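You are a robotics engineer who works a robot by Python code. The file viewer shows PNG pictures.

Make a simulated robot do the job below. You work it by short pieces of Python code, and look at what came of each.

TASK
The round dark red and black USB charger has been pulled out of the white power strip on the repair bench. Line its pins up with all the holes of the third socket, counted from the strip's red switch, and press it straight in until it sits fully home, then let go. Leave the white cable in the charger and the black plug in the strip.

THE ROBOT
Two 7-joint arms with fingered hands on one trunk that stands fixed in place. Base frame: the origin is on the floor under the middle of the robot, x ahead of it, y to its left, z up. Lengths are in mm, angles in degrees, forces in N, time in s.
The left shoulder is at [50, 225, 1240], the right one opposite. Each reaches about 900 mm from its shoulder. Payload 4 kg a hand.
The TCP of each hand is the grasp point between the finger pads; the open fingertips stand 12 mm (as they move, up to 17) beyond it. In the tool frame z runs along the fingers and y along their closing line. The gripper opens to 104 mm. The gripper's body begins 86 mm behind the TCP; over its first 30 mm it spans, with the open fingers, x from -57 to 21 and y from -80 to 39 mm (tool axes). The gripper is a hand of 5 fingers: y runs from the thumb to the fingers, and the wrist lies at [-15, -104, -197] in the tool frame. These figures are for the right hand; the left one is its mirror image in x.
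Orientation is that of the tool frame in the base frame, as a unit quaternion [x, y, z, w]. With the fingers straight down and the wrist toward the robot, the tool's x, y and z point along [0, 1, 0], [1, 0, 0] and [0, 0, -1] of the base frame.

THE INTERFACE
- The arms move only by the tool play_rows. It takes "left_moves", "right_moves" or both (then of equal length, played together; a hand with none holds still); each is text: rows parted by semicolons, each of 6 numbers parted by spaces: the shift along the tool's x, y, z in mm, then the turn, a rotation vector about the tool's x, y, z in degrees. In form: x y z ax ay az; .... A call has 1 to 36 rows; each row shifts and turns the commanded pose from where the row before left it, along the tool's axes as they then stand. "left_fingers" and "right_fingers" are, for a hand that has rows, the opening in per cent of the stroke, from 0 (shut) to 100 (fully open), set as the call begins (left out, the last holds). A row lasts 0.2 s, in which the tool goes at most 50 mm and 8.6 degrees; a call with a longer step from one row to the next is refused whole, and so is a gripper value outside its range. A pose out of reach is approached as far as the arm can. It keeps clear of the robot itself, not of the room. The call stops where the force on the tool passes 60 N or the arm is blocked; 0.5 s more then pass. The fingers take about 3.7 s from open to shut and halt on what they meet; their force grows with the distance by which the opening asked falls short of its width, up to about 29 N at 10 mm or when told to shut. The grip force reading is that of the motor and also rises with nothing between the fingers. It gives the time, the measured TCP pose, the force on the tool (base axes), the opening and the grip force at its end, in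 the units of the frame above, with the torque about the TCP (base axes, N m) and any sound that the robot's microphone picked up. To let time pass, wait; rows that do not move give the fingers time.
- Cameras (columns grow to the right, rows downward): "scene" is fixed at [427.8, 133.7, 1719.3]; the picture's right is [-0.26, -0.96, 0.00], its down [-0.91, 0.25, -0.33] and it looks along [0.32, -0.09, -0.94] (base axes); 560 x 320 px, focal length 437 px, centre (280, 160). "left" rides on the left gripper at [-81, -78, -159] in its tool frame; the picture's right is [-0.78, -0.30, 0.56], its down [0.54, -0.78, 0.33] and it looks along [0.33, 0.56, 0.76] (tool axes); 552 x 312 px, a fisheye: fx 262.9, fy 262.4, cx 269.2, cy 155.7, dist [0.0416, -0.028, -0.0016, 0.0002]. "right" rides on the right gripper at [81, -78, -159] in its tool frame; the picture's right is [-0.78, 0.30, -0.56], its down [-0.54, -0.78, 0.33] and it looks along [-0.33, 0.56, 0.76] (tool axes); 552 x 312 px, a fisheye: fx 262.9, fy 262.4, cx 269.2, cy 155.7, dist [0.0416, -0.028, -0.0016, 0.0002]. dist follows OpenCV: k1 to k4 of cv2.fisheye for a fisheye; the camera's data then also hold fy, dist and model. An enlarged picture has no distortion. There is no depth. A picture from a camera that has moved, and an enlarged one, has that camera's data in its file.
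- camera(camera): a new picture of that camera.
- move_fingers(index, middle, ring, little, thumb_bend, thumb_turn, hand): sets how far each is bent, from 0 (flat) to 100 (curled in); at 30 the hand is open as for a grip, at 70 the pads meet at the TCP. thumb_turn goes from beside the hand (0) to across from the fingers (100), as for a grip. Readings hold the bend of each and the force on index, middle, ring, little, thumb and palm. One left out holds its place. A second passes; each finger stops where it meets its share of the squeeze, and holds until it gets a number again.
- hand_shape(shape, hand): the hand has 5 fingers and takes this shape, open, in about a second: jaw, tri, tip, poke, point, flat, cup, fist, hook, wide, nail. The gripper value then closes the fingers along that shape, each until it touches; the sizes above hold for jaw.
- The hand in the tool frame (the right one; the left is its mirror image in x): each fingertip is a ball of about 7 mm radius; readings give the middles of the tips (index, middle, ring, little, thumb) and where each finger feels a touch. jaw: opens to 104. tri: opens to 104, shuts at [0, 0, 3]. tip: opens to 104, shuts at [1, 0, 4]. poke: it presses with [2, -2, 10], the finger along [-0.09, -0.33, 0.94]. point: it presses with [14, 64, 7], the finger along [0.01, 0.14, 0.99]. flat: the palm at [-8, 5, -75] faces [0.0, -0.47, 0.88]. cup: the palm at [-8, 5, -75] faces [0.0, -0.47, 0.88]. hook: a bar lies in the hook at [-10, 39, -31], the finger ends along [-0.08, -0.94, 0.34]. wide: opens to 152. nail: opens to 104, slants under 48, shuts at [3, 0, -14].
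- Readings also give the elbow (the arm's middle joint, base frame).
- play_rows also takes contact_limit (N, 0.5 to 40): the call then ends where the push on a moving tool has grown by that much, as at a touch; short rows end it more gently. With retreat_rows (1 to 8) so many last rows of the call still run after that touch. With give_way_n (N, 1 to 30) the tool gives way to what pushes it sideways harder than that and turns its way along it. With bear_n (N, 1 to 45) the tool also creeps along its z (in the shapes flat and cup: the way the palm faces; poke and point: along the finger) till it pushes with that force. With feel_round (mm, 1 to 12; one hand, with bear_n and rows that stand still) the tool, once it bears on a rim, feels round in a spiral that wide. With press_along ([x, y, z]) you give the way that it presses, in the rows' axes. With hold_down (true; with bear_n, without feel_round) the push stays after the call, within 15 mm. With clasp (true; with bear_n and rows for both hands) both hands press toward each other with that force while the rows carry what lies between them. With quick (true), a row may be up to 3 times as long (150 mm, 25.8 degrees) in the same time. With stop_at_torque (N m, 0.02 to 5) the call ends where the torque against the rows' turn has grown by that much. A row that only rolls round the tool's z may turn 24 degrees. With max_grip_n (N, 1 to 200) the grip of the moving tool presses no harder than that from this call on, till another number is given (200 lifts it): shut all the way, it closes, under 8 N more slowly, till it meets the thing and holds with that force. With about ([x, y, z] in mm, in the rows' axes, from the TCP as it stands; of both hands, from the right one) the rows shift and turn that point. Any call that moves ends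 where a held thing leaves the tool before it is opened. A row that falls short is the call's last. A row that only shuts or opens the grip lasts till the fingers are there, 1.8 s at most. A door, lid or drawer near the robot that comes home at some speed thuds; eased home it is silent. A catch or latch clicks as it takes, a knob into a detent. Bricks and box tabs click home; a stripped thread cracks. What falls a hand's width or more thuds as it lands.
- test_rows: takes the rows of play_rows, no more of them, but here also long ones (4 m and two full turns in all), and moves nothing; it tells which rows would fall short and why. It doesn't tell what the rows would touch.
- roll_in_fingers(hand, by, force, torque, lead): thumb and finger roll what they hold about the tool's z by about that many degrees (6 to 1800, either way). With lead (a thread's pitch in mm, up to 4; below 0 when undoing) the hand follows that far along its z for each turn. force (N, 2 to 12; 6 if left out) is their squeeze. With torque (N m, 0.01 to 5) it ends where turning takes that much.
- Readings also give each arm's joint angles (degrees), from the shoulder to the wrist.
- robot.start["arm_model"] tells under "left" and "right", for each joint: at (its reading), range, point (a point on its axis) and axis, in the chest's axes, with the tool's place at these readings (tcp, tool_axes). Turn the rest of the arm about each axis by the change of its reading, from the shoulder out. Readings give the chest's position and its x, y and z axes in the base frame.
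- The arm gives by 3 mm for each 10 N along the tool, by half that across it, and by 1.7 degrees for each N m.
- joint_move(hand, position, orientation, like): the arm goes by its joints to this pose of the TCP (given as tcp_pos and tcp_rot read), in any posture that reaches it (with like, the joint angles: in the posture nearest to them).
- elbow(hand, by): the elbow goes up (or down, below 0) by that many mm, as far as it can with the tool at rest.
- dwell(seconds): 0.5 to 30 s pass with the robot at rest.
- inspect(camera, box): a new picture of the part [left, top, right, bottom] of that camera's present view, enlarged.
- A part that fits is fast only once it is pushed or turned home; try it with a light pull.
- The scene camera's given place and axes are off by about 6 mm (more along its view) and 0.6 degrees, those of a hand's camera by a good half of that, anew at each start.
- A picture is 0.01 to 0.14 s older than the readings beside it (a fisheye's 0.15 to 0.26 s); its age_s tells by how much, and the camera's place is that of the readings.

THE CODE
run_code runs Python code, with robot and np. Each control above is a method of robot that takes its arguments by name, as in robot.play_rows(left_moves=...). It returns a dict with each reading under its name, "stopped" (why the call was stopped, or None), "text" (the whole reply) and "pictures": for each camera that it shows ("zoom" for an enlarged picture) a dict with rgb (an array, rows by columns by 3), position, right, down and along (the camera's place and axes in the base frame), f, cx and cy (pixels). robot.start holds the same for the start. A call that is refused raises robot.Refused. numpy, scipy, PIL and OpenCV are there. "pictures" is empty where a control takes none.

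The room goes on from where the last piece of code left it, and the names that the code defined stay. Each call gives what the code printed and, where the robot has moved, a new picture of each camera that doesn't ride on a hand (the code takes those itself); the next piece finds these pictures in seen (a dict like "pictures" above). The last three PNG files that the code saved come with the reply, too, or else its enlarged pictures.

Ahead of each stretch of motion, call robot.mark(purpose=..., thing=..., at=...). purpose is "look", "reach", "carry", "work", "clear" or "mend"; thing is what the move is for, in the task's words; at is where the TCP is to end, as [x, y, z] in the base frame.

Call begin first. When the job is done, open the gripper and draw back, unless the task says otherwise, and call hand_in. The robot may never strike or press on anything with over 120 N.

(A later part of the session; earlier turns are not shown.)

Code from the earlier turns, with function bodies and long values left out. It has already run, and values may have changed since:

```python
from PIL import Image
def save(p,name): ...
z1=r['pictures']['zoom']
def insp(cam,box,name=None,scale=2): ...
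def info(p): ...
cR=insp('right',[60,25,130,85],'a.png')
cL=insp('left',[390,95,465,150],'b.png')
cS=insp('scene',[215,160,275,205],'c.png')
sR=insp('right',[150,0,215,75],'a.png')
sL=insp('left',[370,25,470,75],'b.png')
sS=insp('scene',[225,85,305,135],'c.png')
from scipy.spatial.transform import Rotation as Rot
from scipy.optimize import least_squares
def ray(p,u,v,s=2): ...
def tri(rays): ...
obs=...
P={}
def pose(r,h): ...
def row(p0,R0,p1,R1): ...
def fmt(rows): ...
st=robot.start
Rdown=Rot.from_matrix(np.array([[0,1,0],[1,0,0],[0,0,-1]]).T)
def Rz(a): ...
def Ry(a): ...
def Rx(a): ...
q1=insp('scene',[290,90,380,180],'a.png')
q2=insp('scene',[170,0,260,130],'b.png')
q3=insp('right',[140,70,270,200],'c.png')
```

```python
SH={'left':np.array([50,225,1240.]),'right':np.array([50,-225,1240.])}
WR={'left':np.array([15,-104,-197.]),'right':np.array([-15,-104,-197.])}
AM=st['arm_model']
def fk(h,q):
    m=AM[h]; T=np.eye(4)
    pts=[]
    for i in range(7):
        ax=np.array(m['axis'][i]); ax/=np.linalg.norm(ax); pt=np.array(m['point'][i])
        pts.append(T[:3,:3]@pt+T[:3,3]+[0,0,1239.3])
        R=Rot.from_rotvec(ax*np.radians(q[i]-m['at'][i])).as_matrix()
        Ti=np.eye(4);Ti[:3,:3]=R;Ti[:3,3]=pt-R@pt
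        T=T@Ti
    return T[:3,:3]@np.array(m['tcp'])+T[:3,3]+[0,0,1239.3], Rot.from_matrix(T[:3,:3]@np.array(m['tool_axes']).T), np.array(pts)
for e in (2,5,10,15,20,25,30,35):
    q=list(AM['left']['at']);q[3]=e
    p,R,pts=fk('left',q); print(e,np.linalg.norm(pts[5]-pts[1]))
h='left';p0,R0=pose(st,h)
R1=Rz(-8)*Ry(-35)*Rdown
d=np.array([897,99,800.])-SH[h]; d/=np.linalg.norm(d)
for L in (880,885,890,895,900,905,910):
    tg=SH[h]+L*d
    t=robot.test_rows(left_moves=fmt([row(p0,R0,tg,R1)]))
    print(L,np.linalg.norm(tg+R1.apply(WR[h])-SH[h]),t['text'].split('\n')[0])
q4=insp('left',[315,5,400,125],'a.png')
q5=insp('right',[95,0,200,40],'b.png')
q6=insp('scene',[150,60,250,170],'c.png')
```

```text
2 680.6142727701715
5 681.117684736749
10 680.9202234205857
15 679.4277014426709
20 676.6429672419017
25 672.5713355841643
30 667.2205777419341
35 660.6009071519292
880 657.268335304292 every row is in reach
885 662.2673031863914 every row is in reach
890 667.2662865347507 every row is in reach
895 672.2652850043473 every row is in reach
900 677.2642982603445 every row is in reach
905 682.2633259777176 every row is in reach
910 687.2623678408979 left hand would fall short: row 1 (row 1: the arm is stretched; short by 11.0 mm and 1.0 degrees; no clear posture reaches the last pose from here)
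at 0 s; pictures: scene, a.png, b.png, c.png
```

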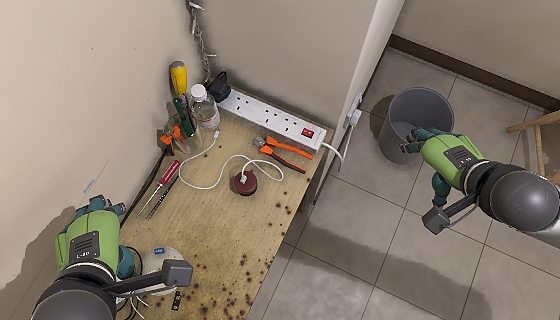

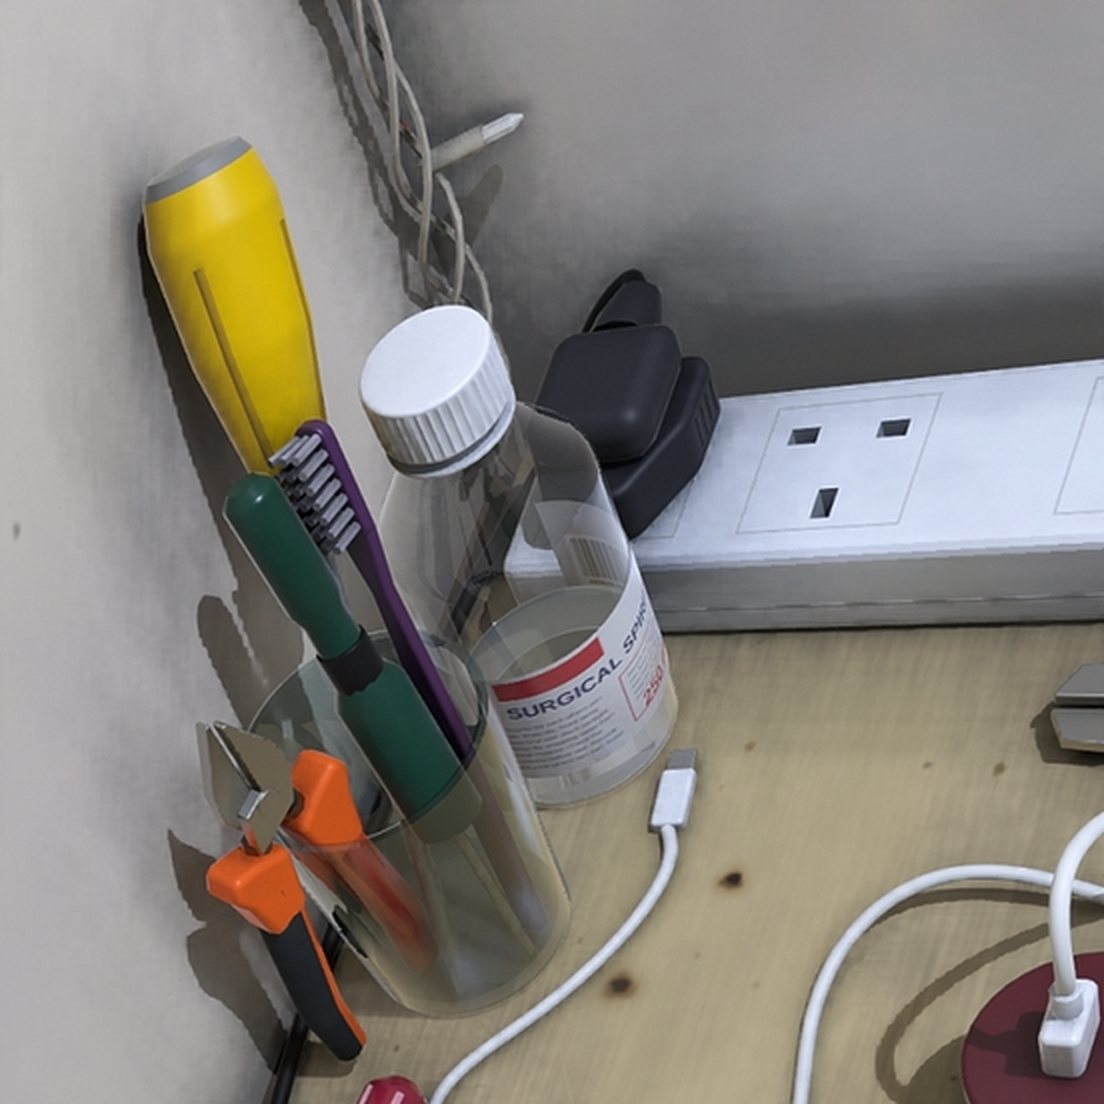

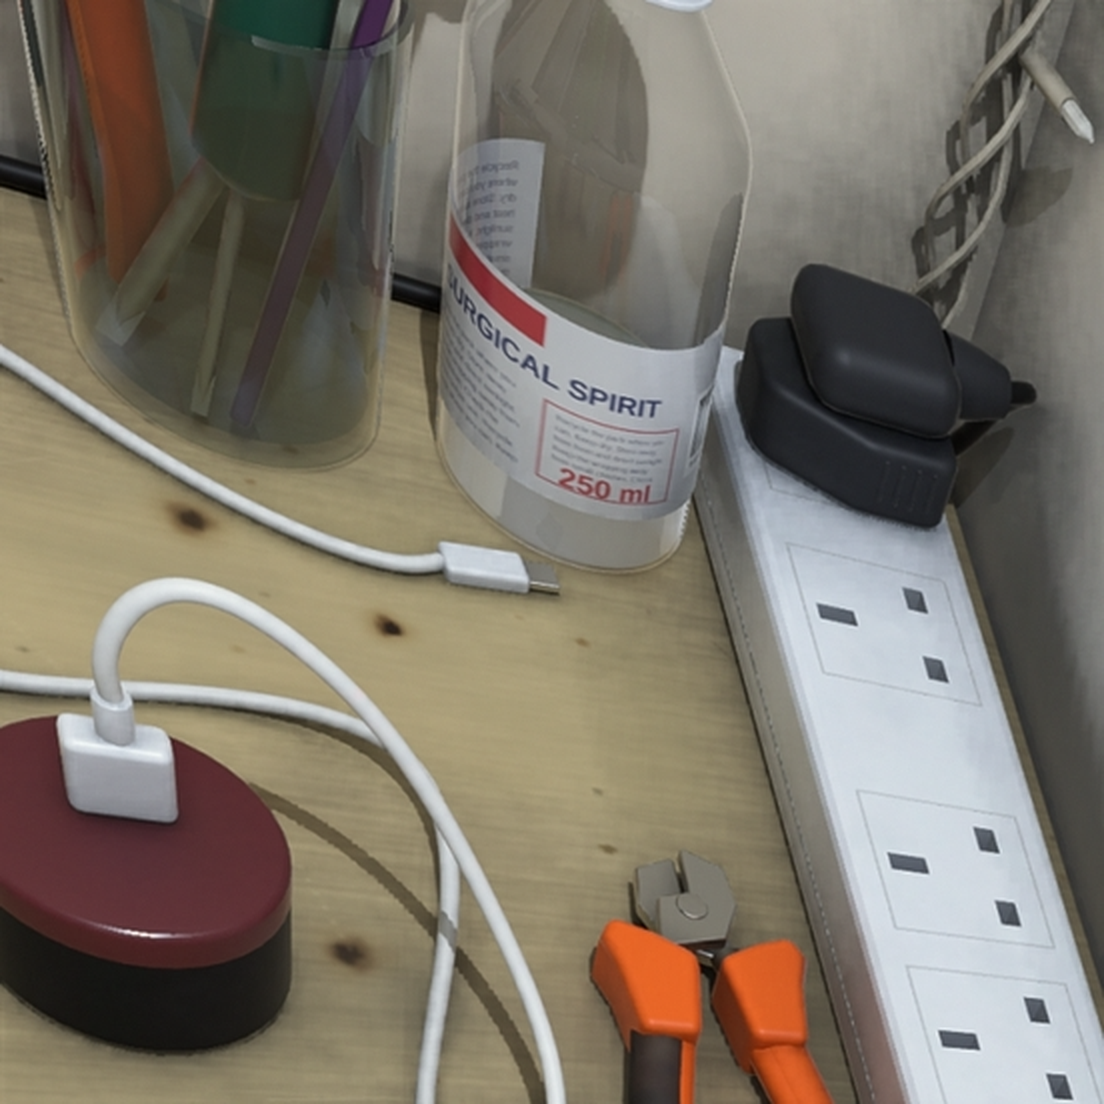

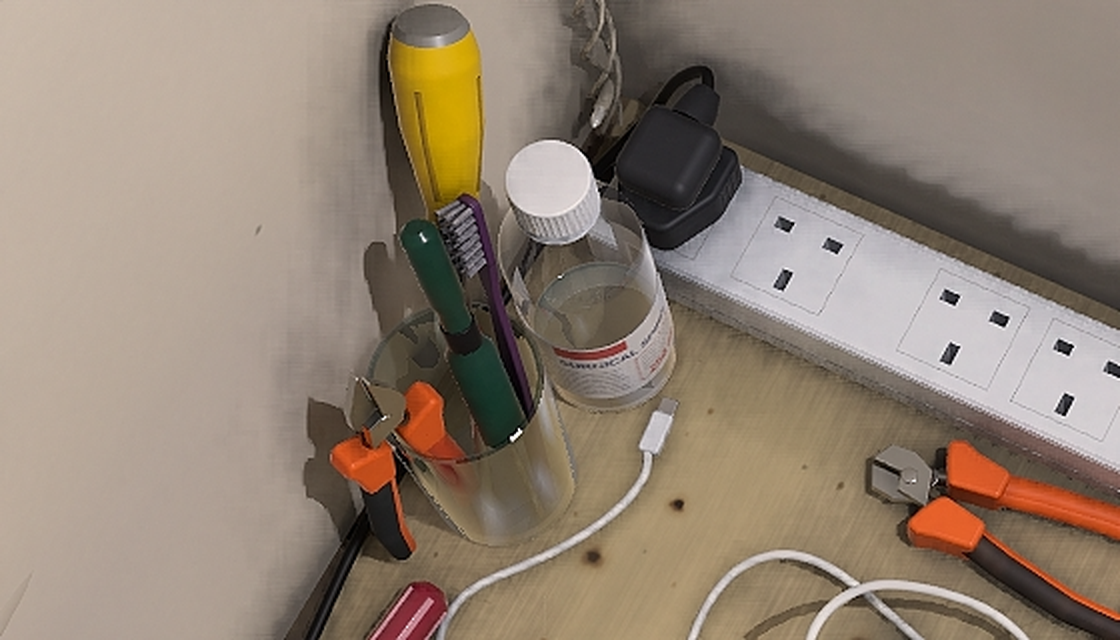

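```python
import cv2
obs.pop('tE'); obs.pop('tB')
obs['tF']=[('R',q5,190,519),('L',q4,620,986),('S',q6,592,556)]
obs['tA2']=[('R',q5,388,626),('L',q4,732,880),('S',q6,677,504)]
obs['bulb']=[('R',q5,1091,141),('L',q4,523,115),('S',q2,566,271)]
obs['rivet']=[('R',sR,191,759),('L',cL,530,97),('S',q6,907,473)]
names=list(obs)
def corr(p,c):
    R=Rot.from_rotvec(np.radians(c[3:]))
    q=dict(p); q['position']=np.array(p['position'])+c[:3]
    for k in ('right','down','along'): q[k]=R.apply(p[k])
    return q
def proj(p,X,s=2):
    d=np.asarray(X,float)-p['position']; z=d@p['along']
    return np.stack([(d@p['right'])/z*p['f']+p['cx'],(d@p['down'])/z*p['f']+p['cy']],-1)*s
X0=[tri([ray(p,u,v) for c,p,u,v in obs[k]])[0] for k in names]
def res(x):
    C={'R':x[0:6],'L':x[6:12],'S':x[12:18]}; X=dict(zip(names,x[18:].reshape(-1,3)))
    r=[]
    for k in names:
        for c,p,u,v in obs[k]:
            r+=list((proj(corr(p,C[c]),X[k])-[u,v])/1.5)
    for c,(a,b) in {'R':(2.2,.22),'L':(2.2,.22),'S':(4,.4)}.items():
        r+=list(C[c][:3]/a)+list(C[c][3:]/b)
    zs=np.array([X[k][2] for k in names if k[0] in 'ELR' and len(k)==2]); r+=list((zs-zs.mean())/.2)
    zs=np.array([X[k][2] for k in names if k[0]=='t']); r+=list((zs-zs.mean())/.3)
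    return np.array(r)
sol=least_squares(res,np.r_[np.zeros(18),np.ravel(X0)],loss='soft_l1')
C={'R':sol.x[0:6],'L':sol.x[6:12],'S':sol.x[12:18]}; P=dict(zip(names,sol.x[18:].reshape(-1,3)))
print(C,np.abs(sol.fun).max(),sol.fun.std())
for k in names: print(k,P[k])
bv=(P['E3']+P['L3']+P['R3']-P['E1']-P['L1']-P['R1']); bv[2]=0; bv/=np.linalg.norm(bv); av=np.array([bv[1],-bv[0],0]); zv=np.array([0,0,1.])
print(av,bv,np.degrees(np.arctan2(av[1],av[0])))
M=np.array([av,bv,zv])
def room(X): return np.asarray(X)@M.T
def base(a): return np.asarray(a,float)@M
for k in names: print(k,room(P[k]))
print(room(SH['left']),room(SH['right']))
big=insp('scene',[130,55,350,245])
def ortho(p,z,a0,a1,b0,b1,s=3,grid=50):
    aa,bb=np.meshgrid(np.arange(a0,a1,1/s),np.arange(b1,b0,-1/s))
    X=base(np.stack([aa,bb,np.full_like(aa,z)],-1))
    uv=(proj(p,X,1)-0.5).astype(np.float32)
    im=cv2.remap(p['rgb'],uv[...,0],uv[...,1],cv2.INTER_CUBIC)
    for a in range(int(np.ceil(a0/grid)*grid),int(a1),grid):
        x=int((a-a0)*s); cv2.line(im,(x,0),(x,im.shape[0]),(0,255,255),1); cv2.putText(im,str(a),(x+2,12),0,.45,(0,0,255),1)
    for b in range(int(np.ceil(b0/grid)*grid),int(b1),grid):
        y=int((b1-b)*s); cv2.line(im,(0,y),(im.shape[1],y),(0,255,255),1); cv2.putText(im,str(b),(2,y-2),0,.45,(0,0,255),1)
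    return im
zt=P['tA'][2]; zs=P['E3'][2]
Image.fromarray(ortho(corr(big,C['S']),zt,300,700,400,800,2.6)).save('a.png')
Image.fromarray(ortho(corr(z1,C['S']),zs,480,700,400,800,2.6)).save('b.png')
```

```text
{'R': array([ 0.42,  0.03, -1.29,  0.15, -0.09, -0.03]), 'L': array([-0.62,  0.78,  1.91, -0.07, -0.05, -0.06]), 'S': array([ 0.62, -3.3 , -1.12, -0.29,  0.49,  0.23])} 1.5511584287294984 0.44435367121288866
E3 [878.95 103.79 789.56]
L3 [902.88  97.72 789.6 ]
R3 [888.62  80.95 789.58]
E2 [830.44  47.03 789.54]
L2 [854.31  40.89 789.59]
R2 [840.07  24.27 789.6 ]
E1 [797.68   8.66 789.58]
L1 [821.77   2.64 789.58]
R1 [807.31 -14.13 789.59]
tA [809.36 166.87 755.03]
tC [654.34  98.3  754.96]
tD [676.92  59.64 755.06]
boot [702.12 132.75 821.37]
tF [795.86 204.37 754.9 ]
tA2 [809.14 166.85 754.98]
bulb [975.2  124.03 874.06]
rivet [791.92  74.14 769.84]
[ 0.76 -0.65  0.  ] [0.65 0.76 0.  ] -40.50466474603132
E3 [600.9  649.8  789.56]
L3 [623.04 660.73 789.6 ]
R3 [623.08 638.72 789.58]
E2 [600.88 575.13 789.54]
L2 [623.02 585.98 789.59]
R2 [622.99 564.09 789.6 ]
E1 [600.89 524.69 789.58]
L1 [623.12 535.76 789.58]
R1 [623.01 513.62 789.59]
tA [507.02 652.56 755.03]
tC [433.68 499.74 754.96]
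tD [475.96 485.01 755.06]
boot [447.64 556.97 821.37]
tF [472.4  672.31 754.9 ]
tA2 [506.86 652.41 754.98]
bulb [660.94 727.71 874.06]
rivet [553.98 570.73 769.84]
[-108.12  203.55 1240.  ] [ 184.16 -138.6  1240.  ]
at 0 s; pictures: a.png, b.png
```

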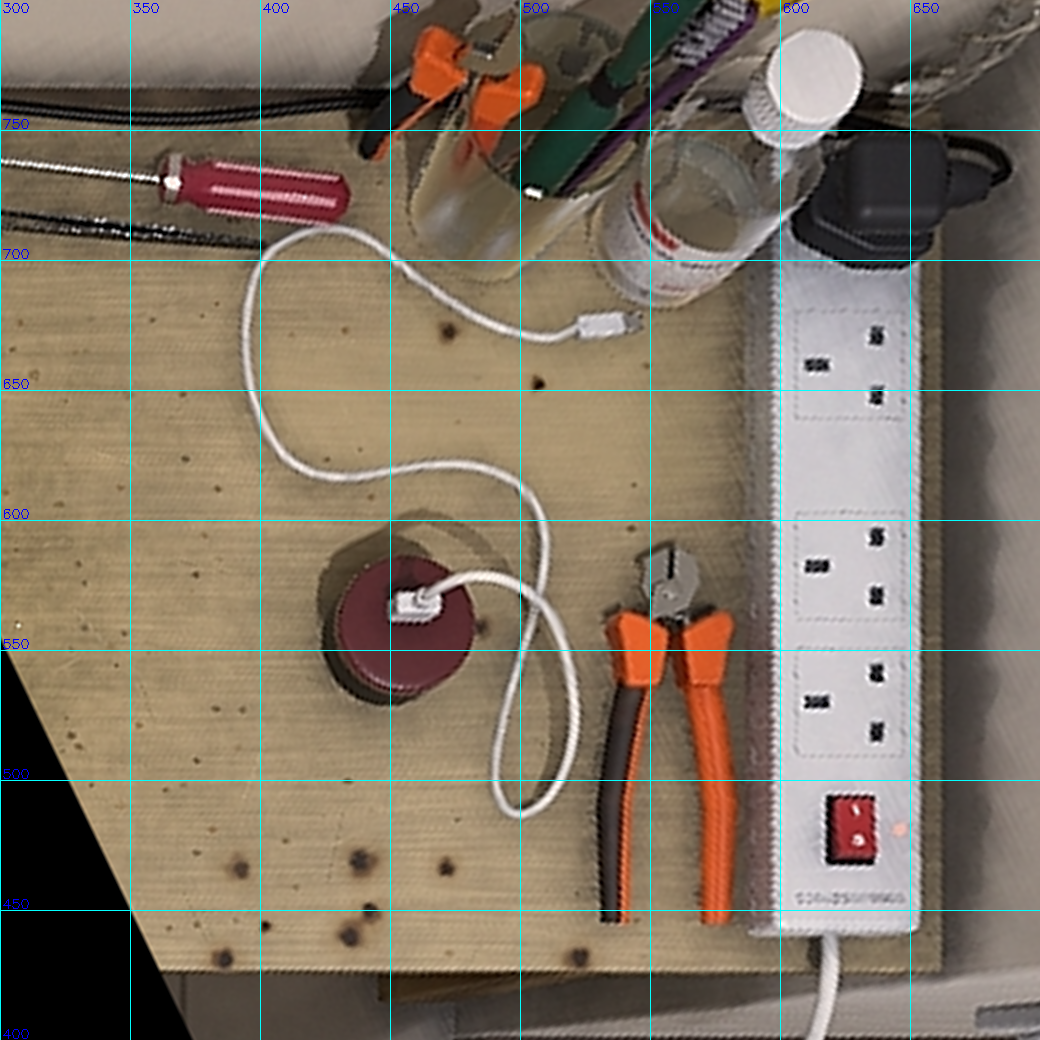

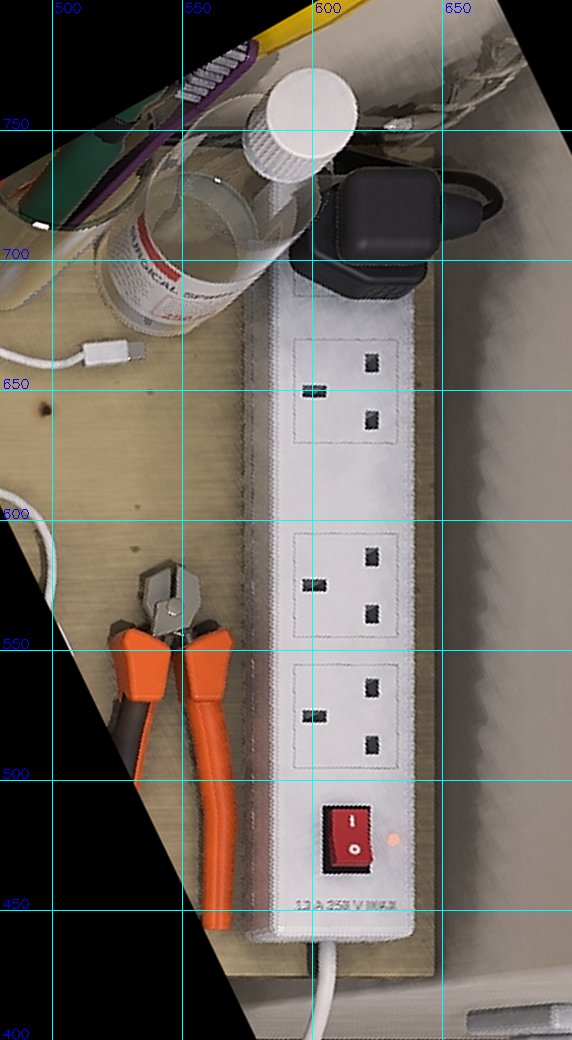

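```python
w1=insp('right',[175,100,215,150],'a.png')
w2=insp('scene',[200,62,245,100],'b.png')
w3=insp('left',[240,150,350,312],'c.png')
```

```text
at 0 s; pictures: a.png, b.png, c.png
```

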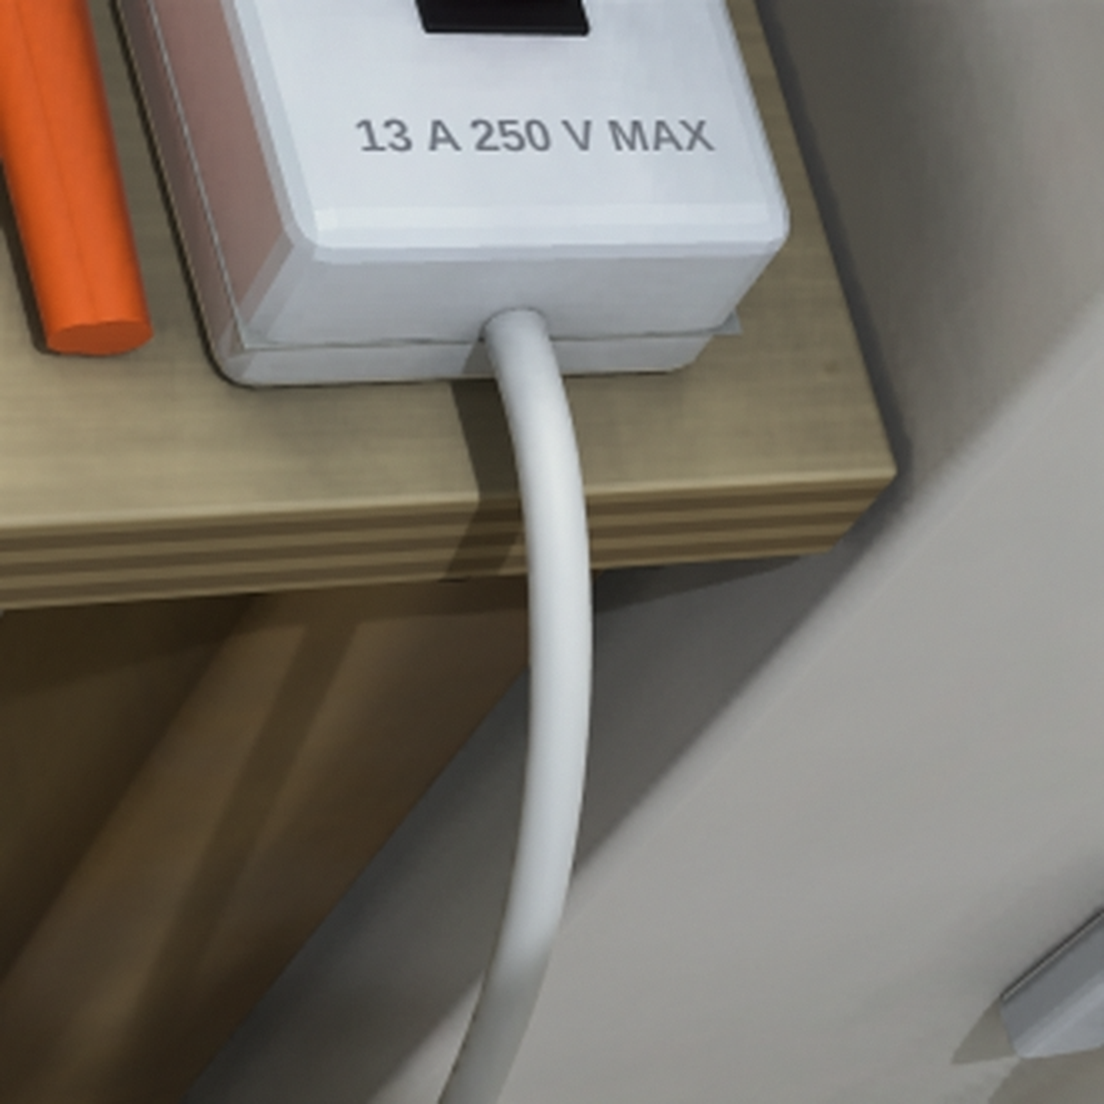

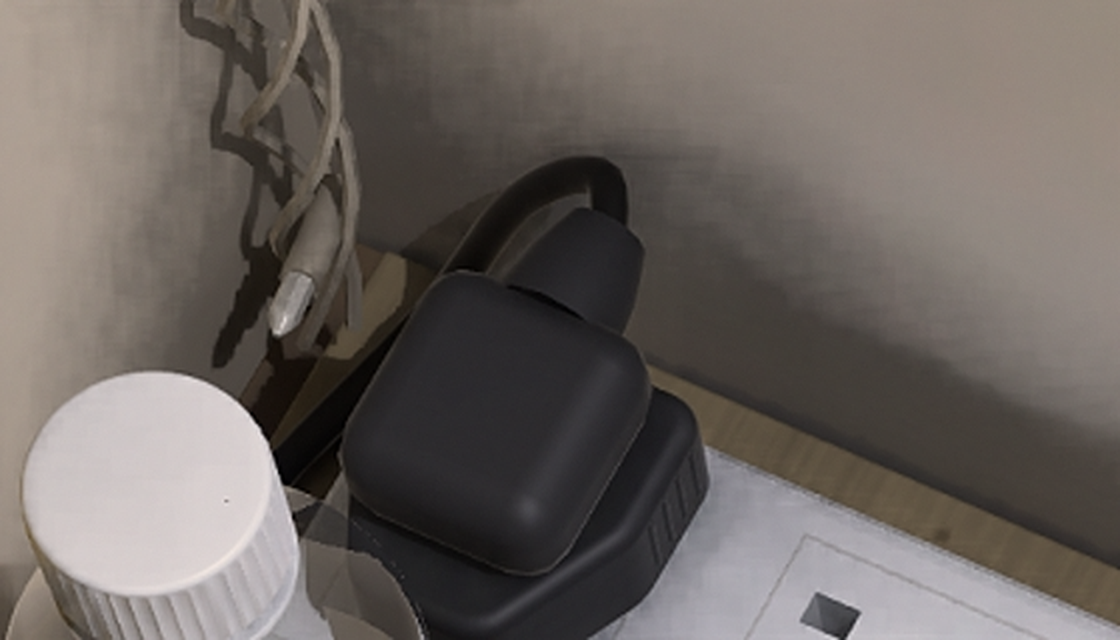

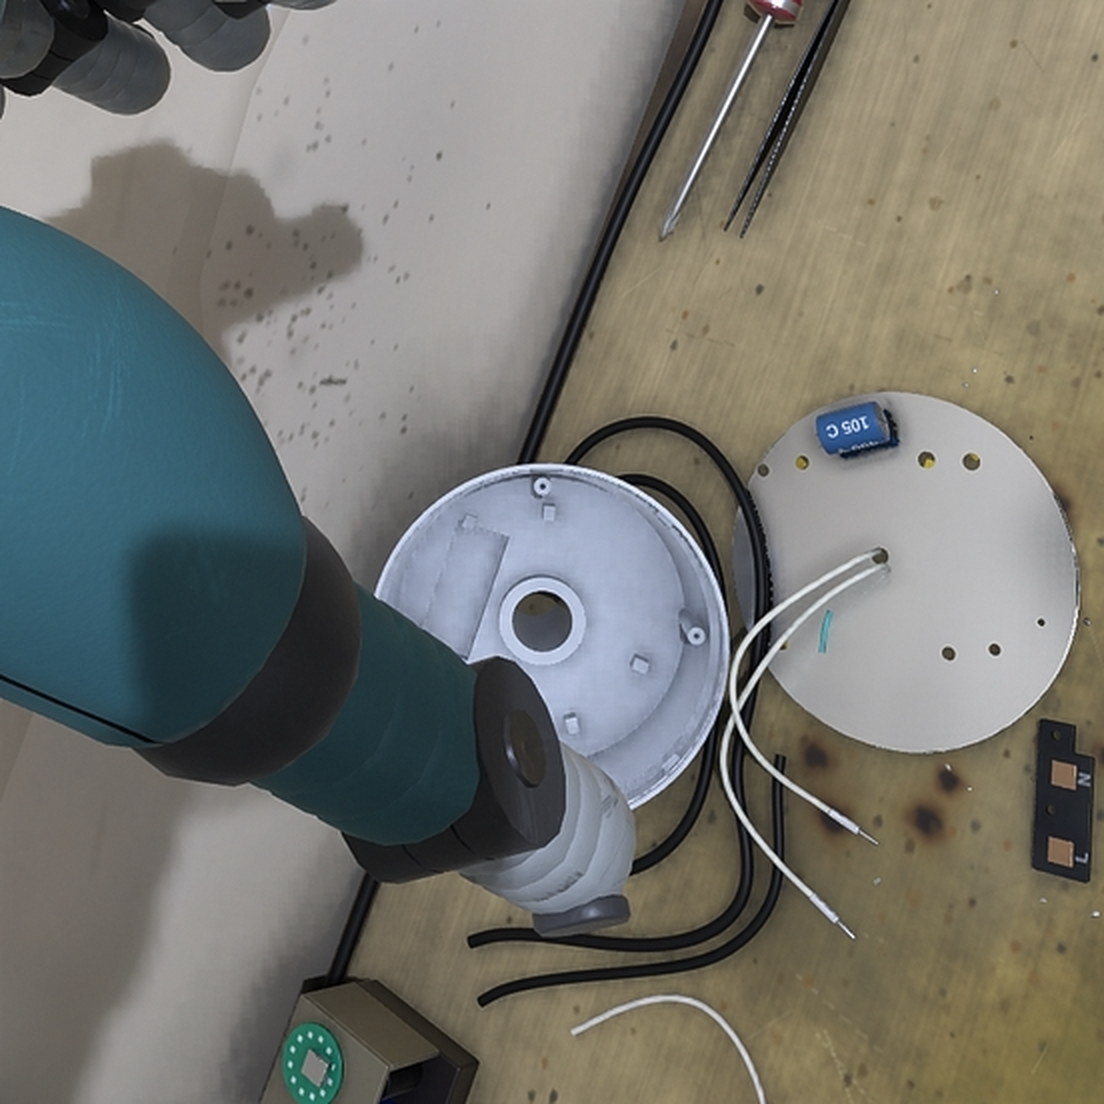

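```python
def T3(*o):
    X,e=tri([ray(corr(p,C[c]),u,v) for c,p,u,v in o]); return room(X),np.array(e)
def onz(c,p,u,v,z):
    o,d=ray(corr(p,C[c]),u,v); return room(o+d*(z-o[2])/d[2])
# silhouettes
top={'R':(cR,[(421,545),(435,505),(480,470),(530,457),(700,487),(760,530),(800,585),(812,630)]),
     'L':(cL,[(302,590),(318,535),(360,487),(410,458),(500,439),(570,450),(630,485),(665,535),(672,570)]),
     'S':(cS,[(403,310),(415,255),(450,200),(495,170),(570,153),(640,168),(695,210),(725,265)])}
seam={'R':(cR,[(440,620),(480,665),(540,708),(610,735),(690,744),(760,730),(800,700)]),
      'L':(cL,[(320,665),(360,703),(420,728),(490,732),(560,715),(620,682),(660,630)]),
      'S':(cS,[(440,425),(490,463),(560,480),(630,467),(690,425),(725,370)])}
bot={'R':(cR,[(470,740),(520,788),(590,823),(670,838),(740,830),(790,803)]),
     'L':(cL,[(345,738),(400,778),(470,793),(540,785),(600,755),(645,712)]),
     'S':(cS,[(480,487),(530,512),(580,518),(640,505),(700,462),(732,405)])}
def circfit(D):
    def f(x):
        return [np.linalg.norm(onz(c,p,u,v,x[2])[:2]-x[:2])-x[3] for c,(p,pts) in D.items() for u,v in pts]
    s=least_squares(f,[447,552,790,25]); return s.x,np.std(s.fun)
for D in (top,seam,bot): print(circfit(D))
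print('plug top corners',T3(('R',cR,553,492),('L',cL,455,568),('S',cS,527,316)),T3(('R',cR,676,500),('L',cL,489,485),('S',cS,579,226)))
print('plug bottom corners',T3(('R',cR,562,563),('L',cL,460,608),('S',cS,538,343)),T3(('R',cR,682,577),('L',cL,490,530),('S',cS,585,262)))
# wall corner: plane through right camera and edge, plane through scene camera and edge
def plane(c,p,a,b):
    o,d1=ray(corr(p,C[c]),*a); o,d2=ray(corr(p,C[c]),*b); n=np.cross(d1,d2); n/=np.linalg.norm(n); return room(n),room(n)@room(o)
n1,k1=plane('R',q3,(1100,10),(530,630)); n2,k2=plane('S',q1,(655,0),(465,630))
for z in (0,500,800,1000): print(z,np.linalg.solve([n1[:2],n2[:2]],[k1-n1[2]*z,k2-n2[2]*z]))
print('bench corner',T3(('R',q3,679,451),('S',q1,556,287)))
print('strip corners',onz('R',w1,315,235,zs),onz('R',w1,780,222,zs),onz('R',w1,235,383,zt))
print('pliers',T3(('R',q3,293,384),('S',q1,399,484)))
print('cap',T3(('L',q4,428,361),('S',q6,550,178)),'yellow',T3(('L',q4,197,169),('S',q6,430,25)),'green',T3(('L',q4,252,490),('S',q6,419,232)))
print('black plug top',T3(('L',q4,607,372),('S',q6,668,148),('R',q5,872,335)))
print('switch',T3(('R',q3,493,182),('S',q1,380,305)))
```

```text
(array([448.1 , 553.27, 792.08,  25.22]), np.float64(0.2841510466412909))
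(array([448.39, 553.32, 785.34,  25.67]), np.float64(0.1836774572575243))
(array([448.16, 553.31, 758.16,  24.97]), np.float64(0.1361527674542776))
plug top corners (array([440.43, 554.39, 809.89]), array([0.26, 0.29, 0.44])) (array([455.39, 553.32, 812.38]), array([0.6 , 1.34, 0.83]))
plug bottom corners (array([440.57, 554.06, 794.64]), array([0.48, 0.12, 0.38])) (array([455.41, 553.45, 795.02]), array([0.4 , 0.55, 0.15]))
0 [642.33 410.6 ]
500 [654.87 418.55]
800 [662.39 423.31]
1000 [667.41 426.49]
bench corner (array([661.74, 426.58, 755.58]), array([0.23, 0.23]))
strip corners [586.55 440.93 789.56] [637.82 441.68 789.56] [588.21 441.89 755.03]
pliers (array([573.39, 445.23, 760.07]), array([0., 0.]))
cap (array([555.96, 709.05, 904.46]), array([0.24, 0.24])) yellow (array([568.27, 751.88, 958.57]), array([0.24, 0.24])) green (array([513.18, 734.99, 916.45]), array([0.35, 0.35]))
black plug top (array([616.38, 704.34, 826.28]), array([1.74, 1.79, 2.76]))
switch (array([612.99, 472.82, 797.68]), array([0.02, 0.02]))
at 0 s; pictures: none, as the robot has not moved
```

```python
h1=insp('scene',[390,115,480,215],'a.png')
h2=insp('right',[255,100,365,180],'b.png')
h3=insp('scene',[55,185,145,275],'c.png')
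```

```text
at 0 s; pictures: a.png, b.png, c.png
```

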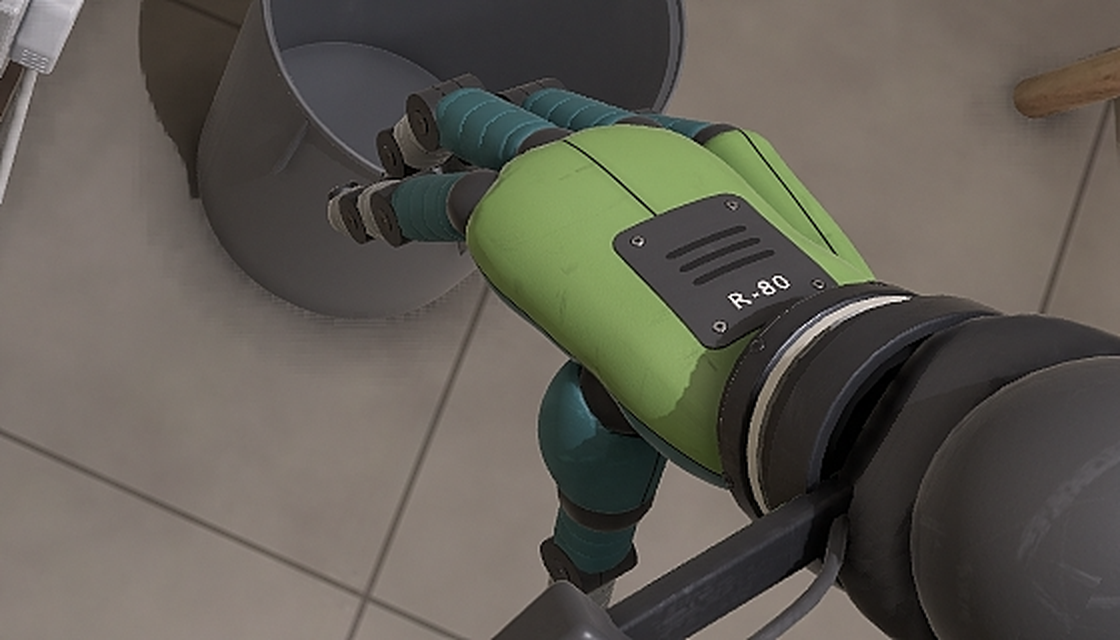

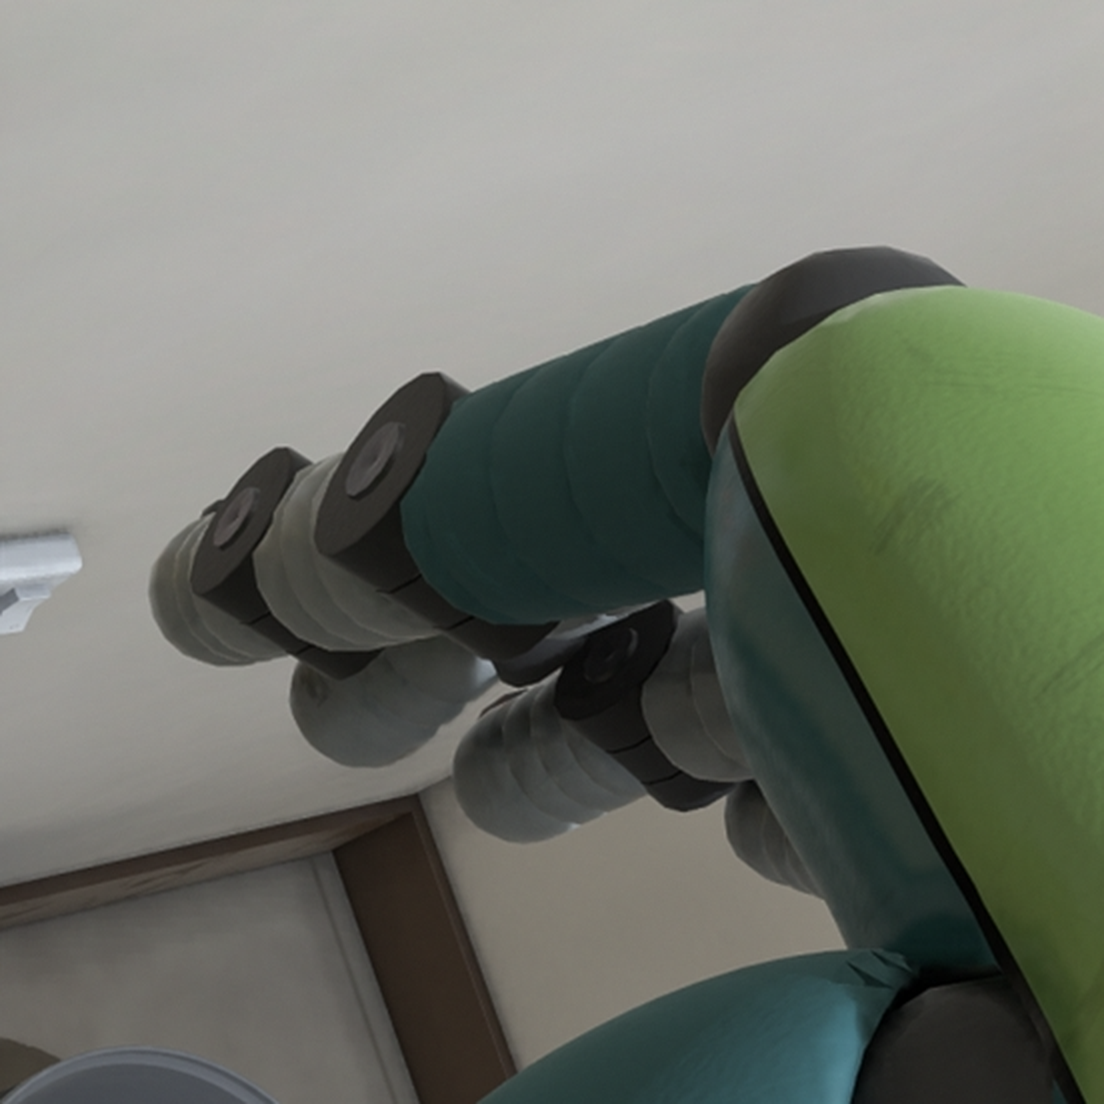

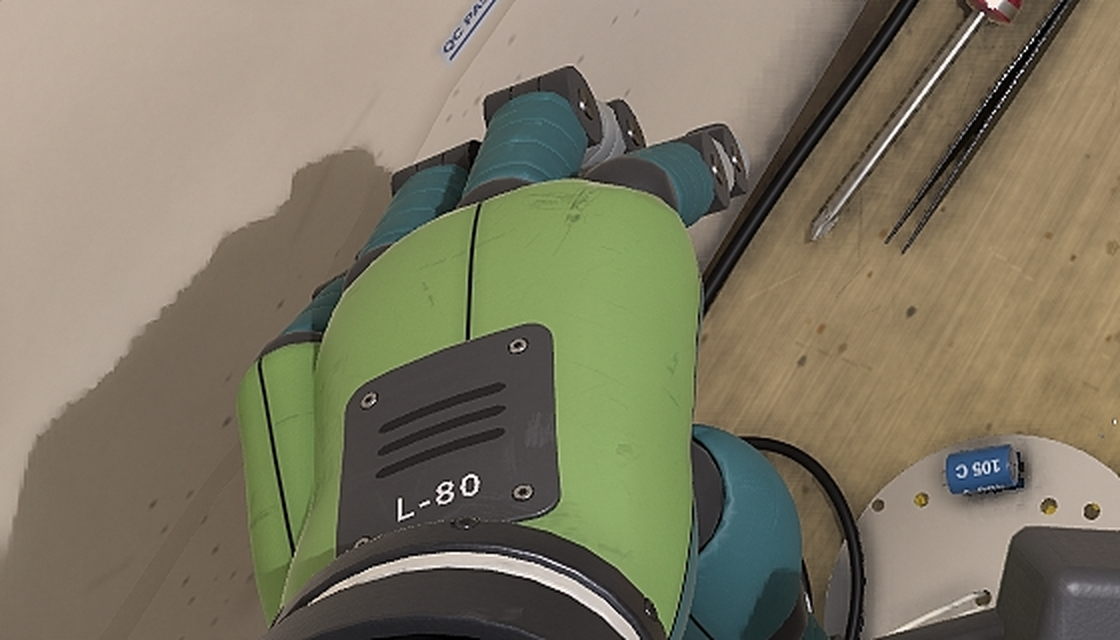

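```python
def toolray(h,c,p,u,v,r=st):
    o,d=ray(corr(p,C[c]),u,v); p0,R0=pose(r,h)
    o=R0.inv().apply(o-p0); d=R0.inv().apply(d)
    if h=='left': o=o*[-1,1,1]; d=d*[-1,1,1]
    return o,d
print('iPIP',tri([toolray('right','R',h2,374,458),toolray('right','S',h1,385,214),toolray('left','S',h3,718,171)]))
print('iDIP',tri([toolray('right','R',h2,236,515),toolray('right','S',h1,353,214),toolray('left','S',h3,736,161)]))
print('mPIP',tri([toolray('right','S',h1,422,120),toolray('left','S',h3,586,107)]))
print('mDIP',tri([toolray('right','S',h1,388,155),toolray('left','S',h3,629,130)]))
p0,R0=pose(st,'right')
tips=p0+R0.apply(np.array(st['right_fingertips']))
print(proj(corr(h2,C['R']),tips),proj(h2,tips),h2['f'])
print(proj(corr(h1,C['S']),tips))
p0,R0=pose(st,'left')
tips=p0+R0.apply(np.array(st['left_fingertips']))
print(proj(corr(w3,C['L']),tips),proj(w3,tips),w3['f'])
h4=insp('left',[185,100,295,180],'a.png')
print(proj(corr(h4,C['L']),tips),proj(h4,tips),h4['f'])
h5=insp('left',[230,230,330,305],'b.png')
print(proj(corr(h5,C['L']),tips),proj(h5,tips),h5['f'])
```

```text
iPIP (array([ 12.39,  47.84, -30.8 ]), [np.float64(0.7282986767484526), np.float64(1.4899275577017557), np.float64(1.4405707371942231)])
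iDIP (array([10.27, 56.51, -6.55]), [np.float64(0.987666358431759), np.float64(1.6711110929558408), np.float64(1.5028889479501244)])
mPIP (array([ -1.5 ,  62.89, -50.63]), [np.float64(0.8621400742578548), np.float64(0.8621400742579162)])
mDIP (array([ -2.83,  65.58, -20.54]), [np.float64(1.7027475354498178), np.float64(1.7027475354498312)])
[[ 225.89  570.03]
 [ 359.9   667.58]
 [ 528.68  752.34]
 [ 789.71  787.64]
 [-199.76 1982.94]] [[ 217.36  567.65]
 [ 350.61  664.96]
 [ 518.32  749.67]
 [ 777.38  785.45]
 [-210.99 1968.67]] 1255.6
[[348.42 213.62]
 [400.08 192.08]
 [461.15 165.82]
 [534.89 126.67]
 [570.05 594.97]]
[[325.47 -36.06]
 [233.3   24.23]
 [131.23  68.91]
 [-25.06 103.42]
 [588.41 834.12]] [[315.88 -37.5 ]
 [223.49  23.16]
 [120.98  68.1 ]
 [-36.91 102.94]
 [576.78 840.45]] 772.0
[[ 772.82  597.05]
 [ 621.22  696.2 ]
 [ 453.35  769.68]
 [ 196.29  826.44]
 [1205.27 2028.22]] [[ 757.03  594.68]
 [ 605.08  694.44]
 [ 436.49  768.35]
 [ 176.81  825.66]
 [1186.15 2038.63]] 1269.7
[[ 350.87 -768.87]
 [ 197.03 -668.24]
 [  26.68 -593.67]
 [-234.18 -536.07]
 [ 789.73  683.5 ]] [[ 334.86 -771.27]
 [ 180.66 -670.03]
 [   9.56 -595.02]
 [-253.96 -536.87]
 [ 770.33  694.07]] 1288.5
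at 0 s; pictures: a.png, b.png
```

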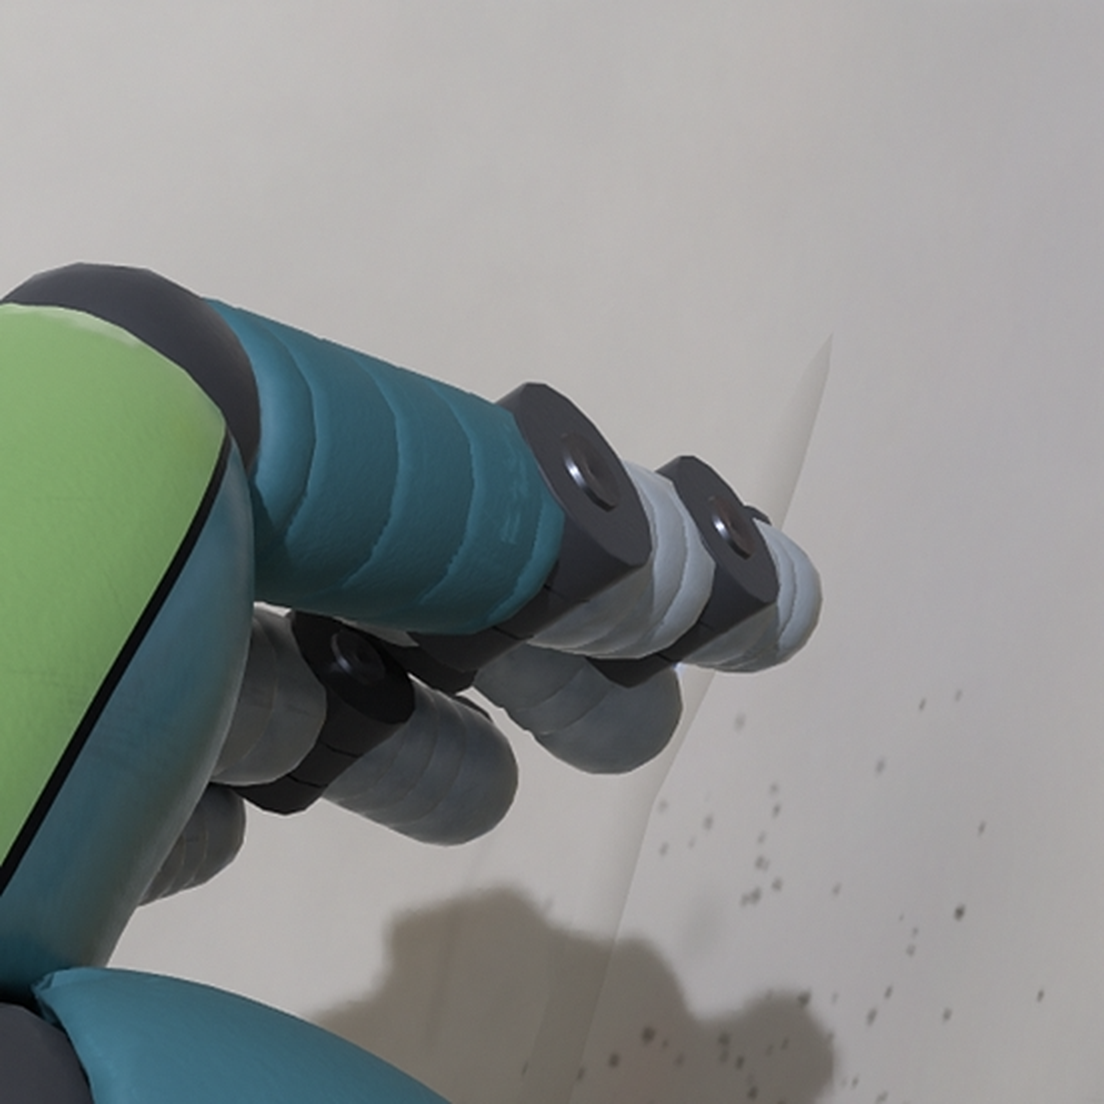

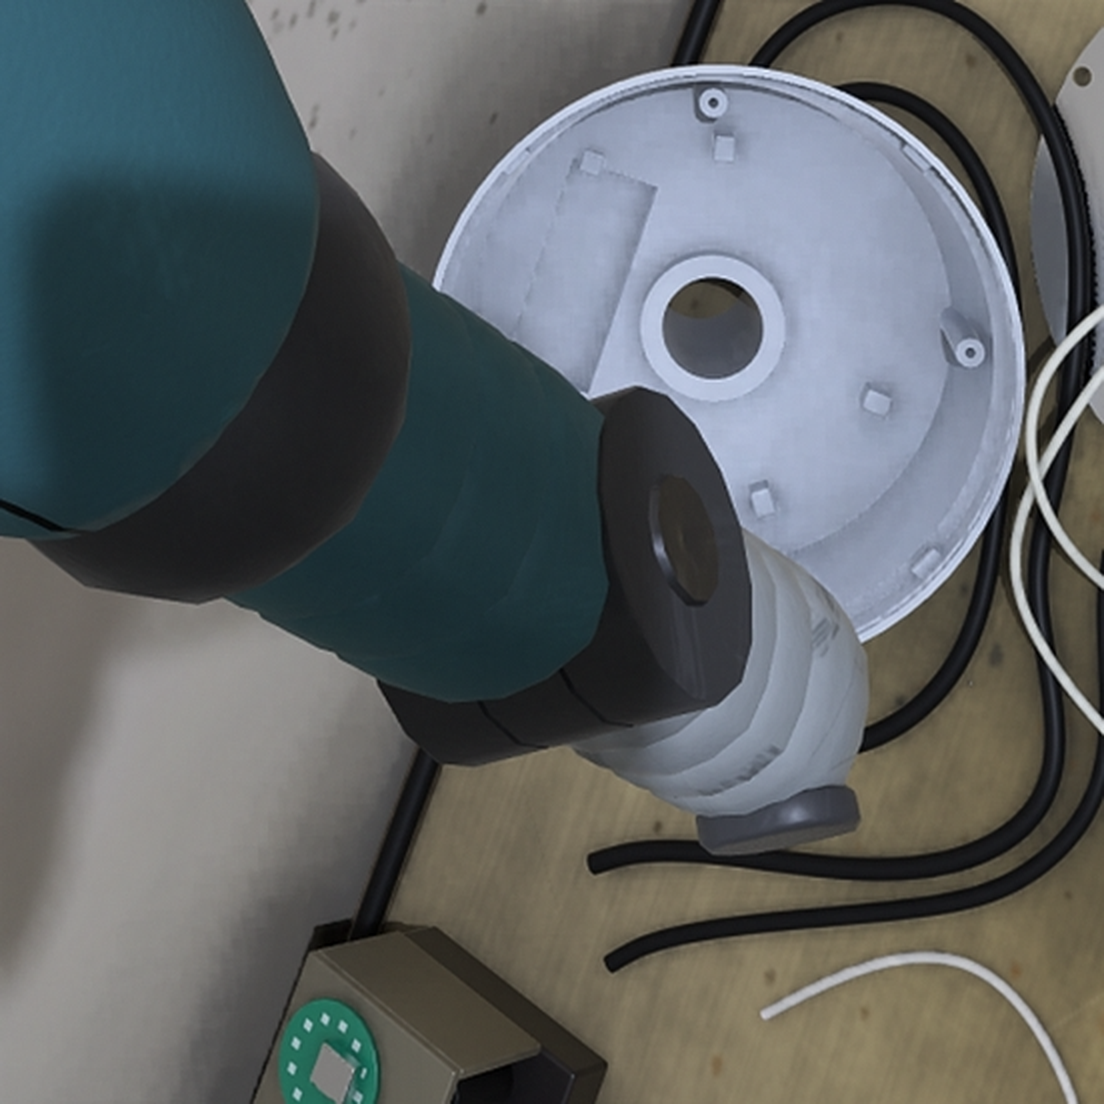

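```python
from scipy.spatial.transform import Slerp
from scipy.interpolate import PchipInterpolator, CubicSpline
RM=Rot.from_matrix(M.T)  # room -> base
def frame(y,z):
    z=np.array(z,float);z/=np.linalg.norm(z);y=np.array(y,float);y=y-z*(y@z);y/=np.linalg.norm(y)
    return RM*Rot.from_matrix(np.array([np.cross(y,z),y,z]).T)
def path(wps,v=35,w=6.5,n=None):
    ps=np.array([p for p,R in wps]); Rs=Rot.concatenate([R for p,R in wps])
    seg=[max(np.linalg.norm(ps[i+1]-ps[i])/v,np.degrees((Rs[i].inv()*Rs[i+1]).magnitude())/w,1e-3) for i in range(len(ps)-1)]
    s=np.r_[0,np.cumsum(seg)]
    if n is None: n=int(np.ceil(s[-1]))+3
    wt=np.minimum(1,np.minimum(np.arange(1,n+1),np.arange(n,0,-1))/3.5); t=np.r_[0,np.cumsum(wt)]; t=np.clip(t/t[-1]*s[-1],0,s[-1])
    pp=PchipInterpolator(s,ps)(t) if len(ps)>2 else ps[0]+np.outer(t/s[-1],ps[1]-ps[0])
    RR=Slerp(s,Rs)(t)
    return [row(pp[i],RR[i],pp[i+1],RR[i+1]) for i in range(n)],pp,RR
last=st; LOG=[]
def show(r,h):
    global last
    last=r; LOG.append(r)
    p,R=pose(r,h)
    print('t',r['time_s'],'stopped',r['stopped'],'| tcp room',room(p),'F room',room(np.array(r[h+'_contact_force'])),'T',r[h+'_wrist_torque'])
    print(' w',r[h+'_grip_width'],'ff',r[h+'_finger_force'],'bend',r[h+'_bend'],'forces',r[h+'_finger forces'])
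    print(' tips',r[h+'_fingertips'],'\n tips room',room(p+R.apply(np.array(r[h+'_fingertips']))).round(1).tolist())
    print(' q',r[h+'_joint angles'],'wristdist %.1f'%np.linalg.norm(p+R.apply(WR[h])-SH[h]),[ (k,r[k]) for k in r if 'touch' in k or 'sound' in k])
cmd={h:pose(st,h) for h in ('left','right')}
yaw,phi=np.radians(-8),np.radians(32)
yv=np.array([np.cos(yaw),np.sin(yaw),0]); zvv=np.sin(phi)*np.array([-np.sin(yaw),np.cos(yaw),0])+[0,0,-np.cos(phi)]
Rg=frame(yv,zvv)
pg=base([612.3,454,780])-Rg.apply([1,0,4])
pre=pg+base([-4,-28,42])
rows,pp,RR=path([cmd['right'],(pre+base([-22,-60,65]),Slerp([0,1],Rot.concatenate([cmd['right'][1],Rg]))(0.85)),(pre,Rg)])
print(len(rows),robot.test_rows(right_moves=fmt(rows+[row(pre,Rg,pg,Rg),row(pg,Rg,pg+base([0,-130,0]),Rg)]))['text'])
refS=insp('scene',[170,120,300,200])
robot.mark(purpose='reach',thing='white power strip',at=pg.round(1).tolist())
show(robot.hand_shape(shape='tip',hand='right'),'right')
r=robot.play_rows(right_moves=fmt(rows),right_fingers=63); cmd['right']=(pre,Rg); show(r,'right')
g1=insp('right',[150,60,400,300],'a.png')
g2=insp('scene',[270,100,380,180],'b.png')
```

```text
14 every row is in reach
right fingertips at the last pose, as now bent (base frame): [[717.0, -193.0, 784.0], [708.0, -203.0, 775.0], [695.0, -213.0, 769.0], [677.0, -227.0, 777.0], [636.0, -109.0, 782.0]]
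t 0.9 stopped None | tcp room [541.   246.57 999.2 ] F room [0.09 0.21 0.  ] T [0.0, 0.0, 0.0]
 w 103.5 ff 0.1 bend [31.0, 90.0, 92.0, 92.0, 30.0, 97.0] forces [0.0, 0.0, 0.0, 0.0, 0.1, 0.0]
 tips [[0.2, 58.1, 3.2], [-9.3, -4.4, -42.6], [-24.6, -7.8, -49.9], [-35.6, -10.0, -56.3], [-0.2, -59.2, 2.5]] 
 tips room [[580.5, 289.2, 996.0], [544.8, 237.0, 1041.8], [553.7, 224.1, 1049.1], [560.2, 215.0, 1055.5], [500.8, 203.1, 996.7]]
 q [53.6, 40.1, -50.4, 110.0, 40.5, -85.6, 45.5] wristdist 423.5 []
t 4.2 stopped None | tcp room [607.67 422.55 827.6 ] F room [ 0.19 -1.15 -0.4 ] T [0.0, -0.02, -0.02]
 w 69.4 ff 0.1 bend [44.0, 93.0, 95.0, 96.0, 43.0, 100.0] forces [0.1, 0.0, 0.1, 0.0, 0.0, 0.1]
 tips [[0.5, 39.2, 4.1], [-8.8, -4.0, -46.6], [-24.8, -6.6, -55.1], [-36.6, -8.5, -61.8], [0.1, -40.7, 2.8]] 
 tips room [[646.9, 419.8, 824.3], [599.4, 391.2, 862.5], [594.4, 373.7, 861.2], [590.7, 360.5, 860.6], [567.6, 429.6, 825.4]]
 q [44.6, 7.5, -48.3, 60.8, -3.2, -61.1, 105.2] wristdist 606.5 []
at 4 s; pictures: scene, a.png, b.png
```

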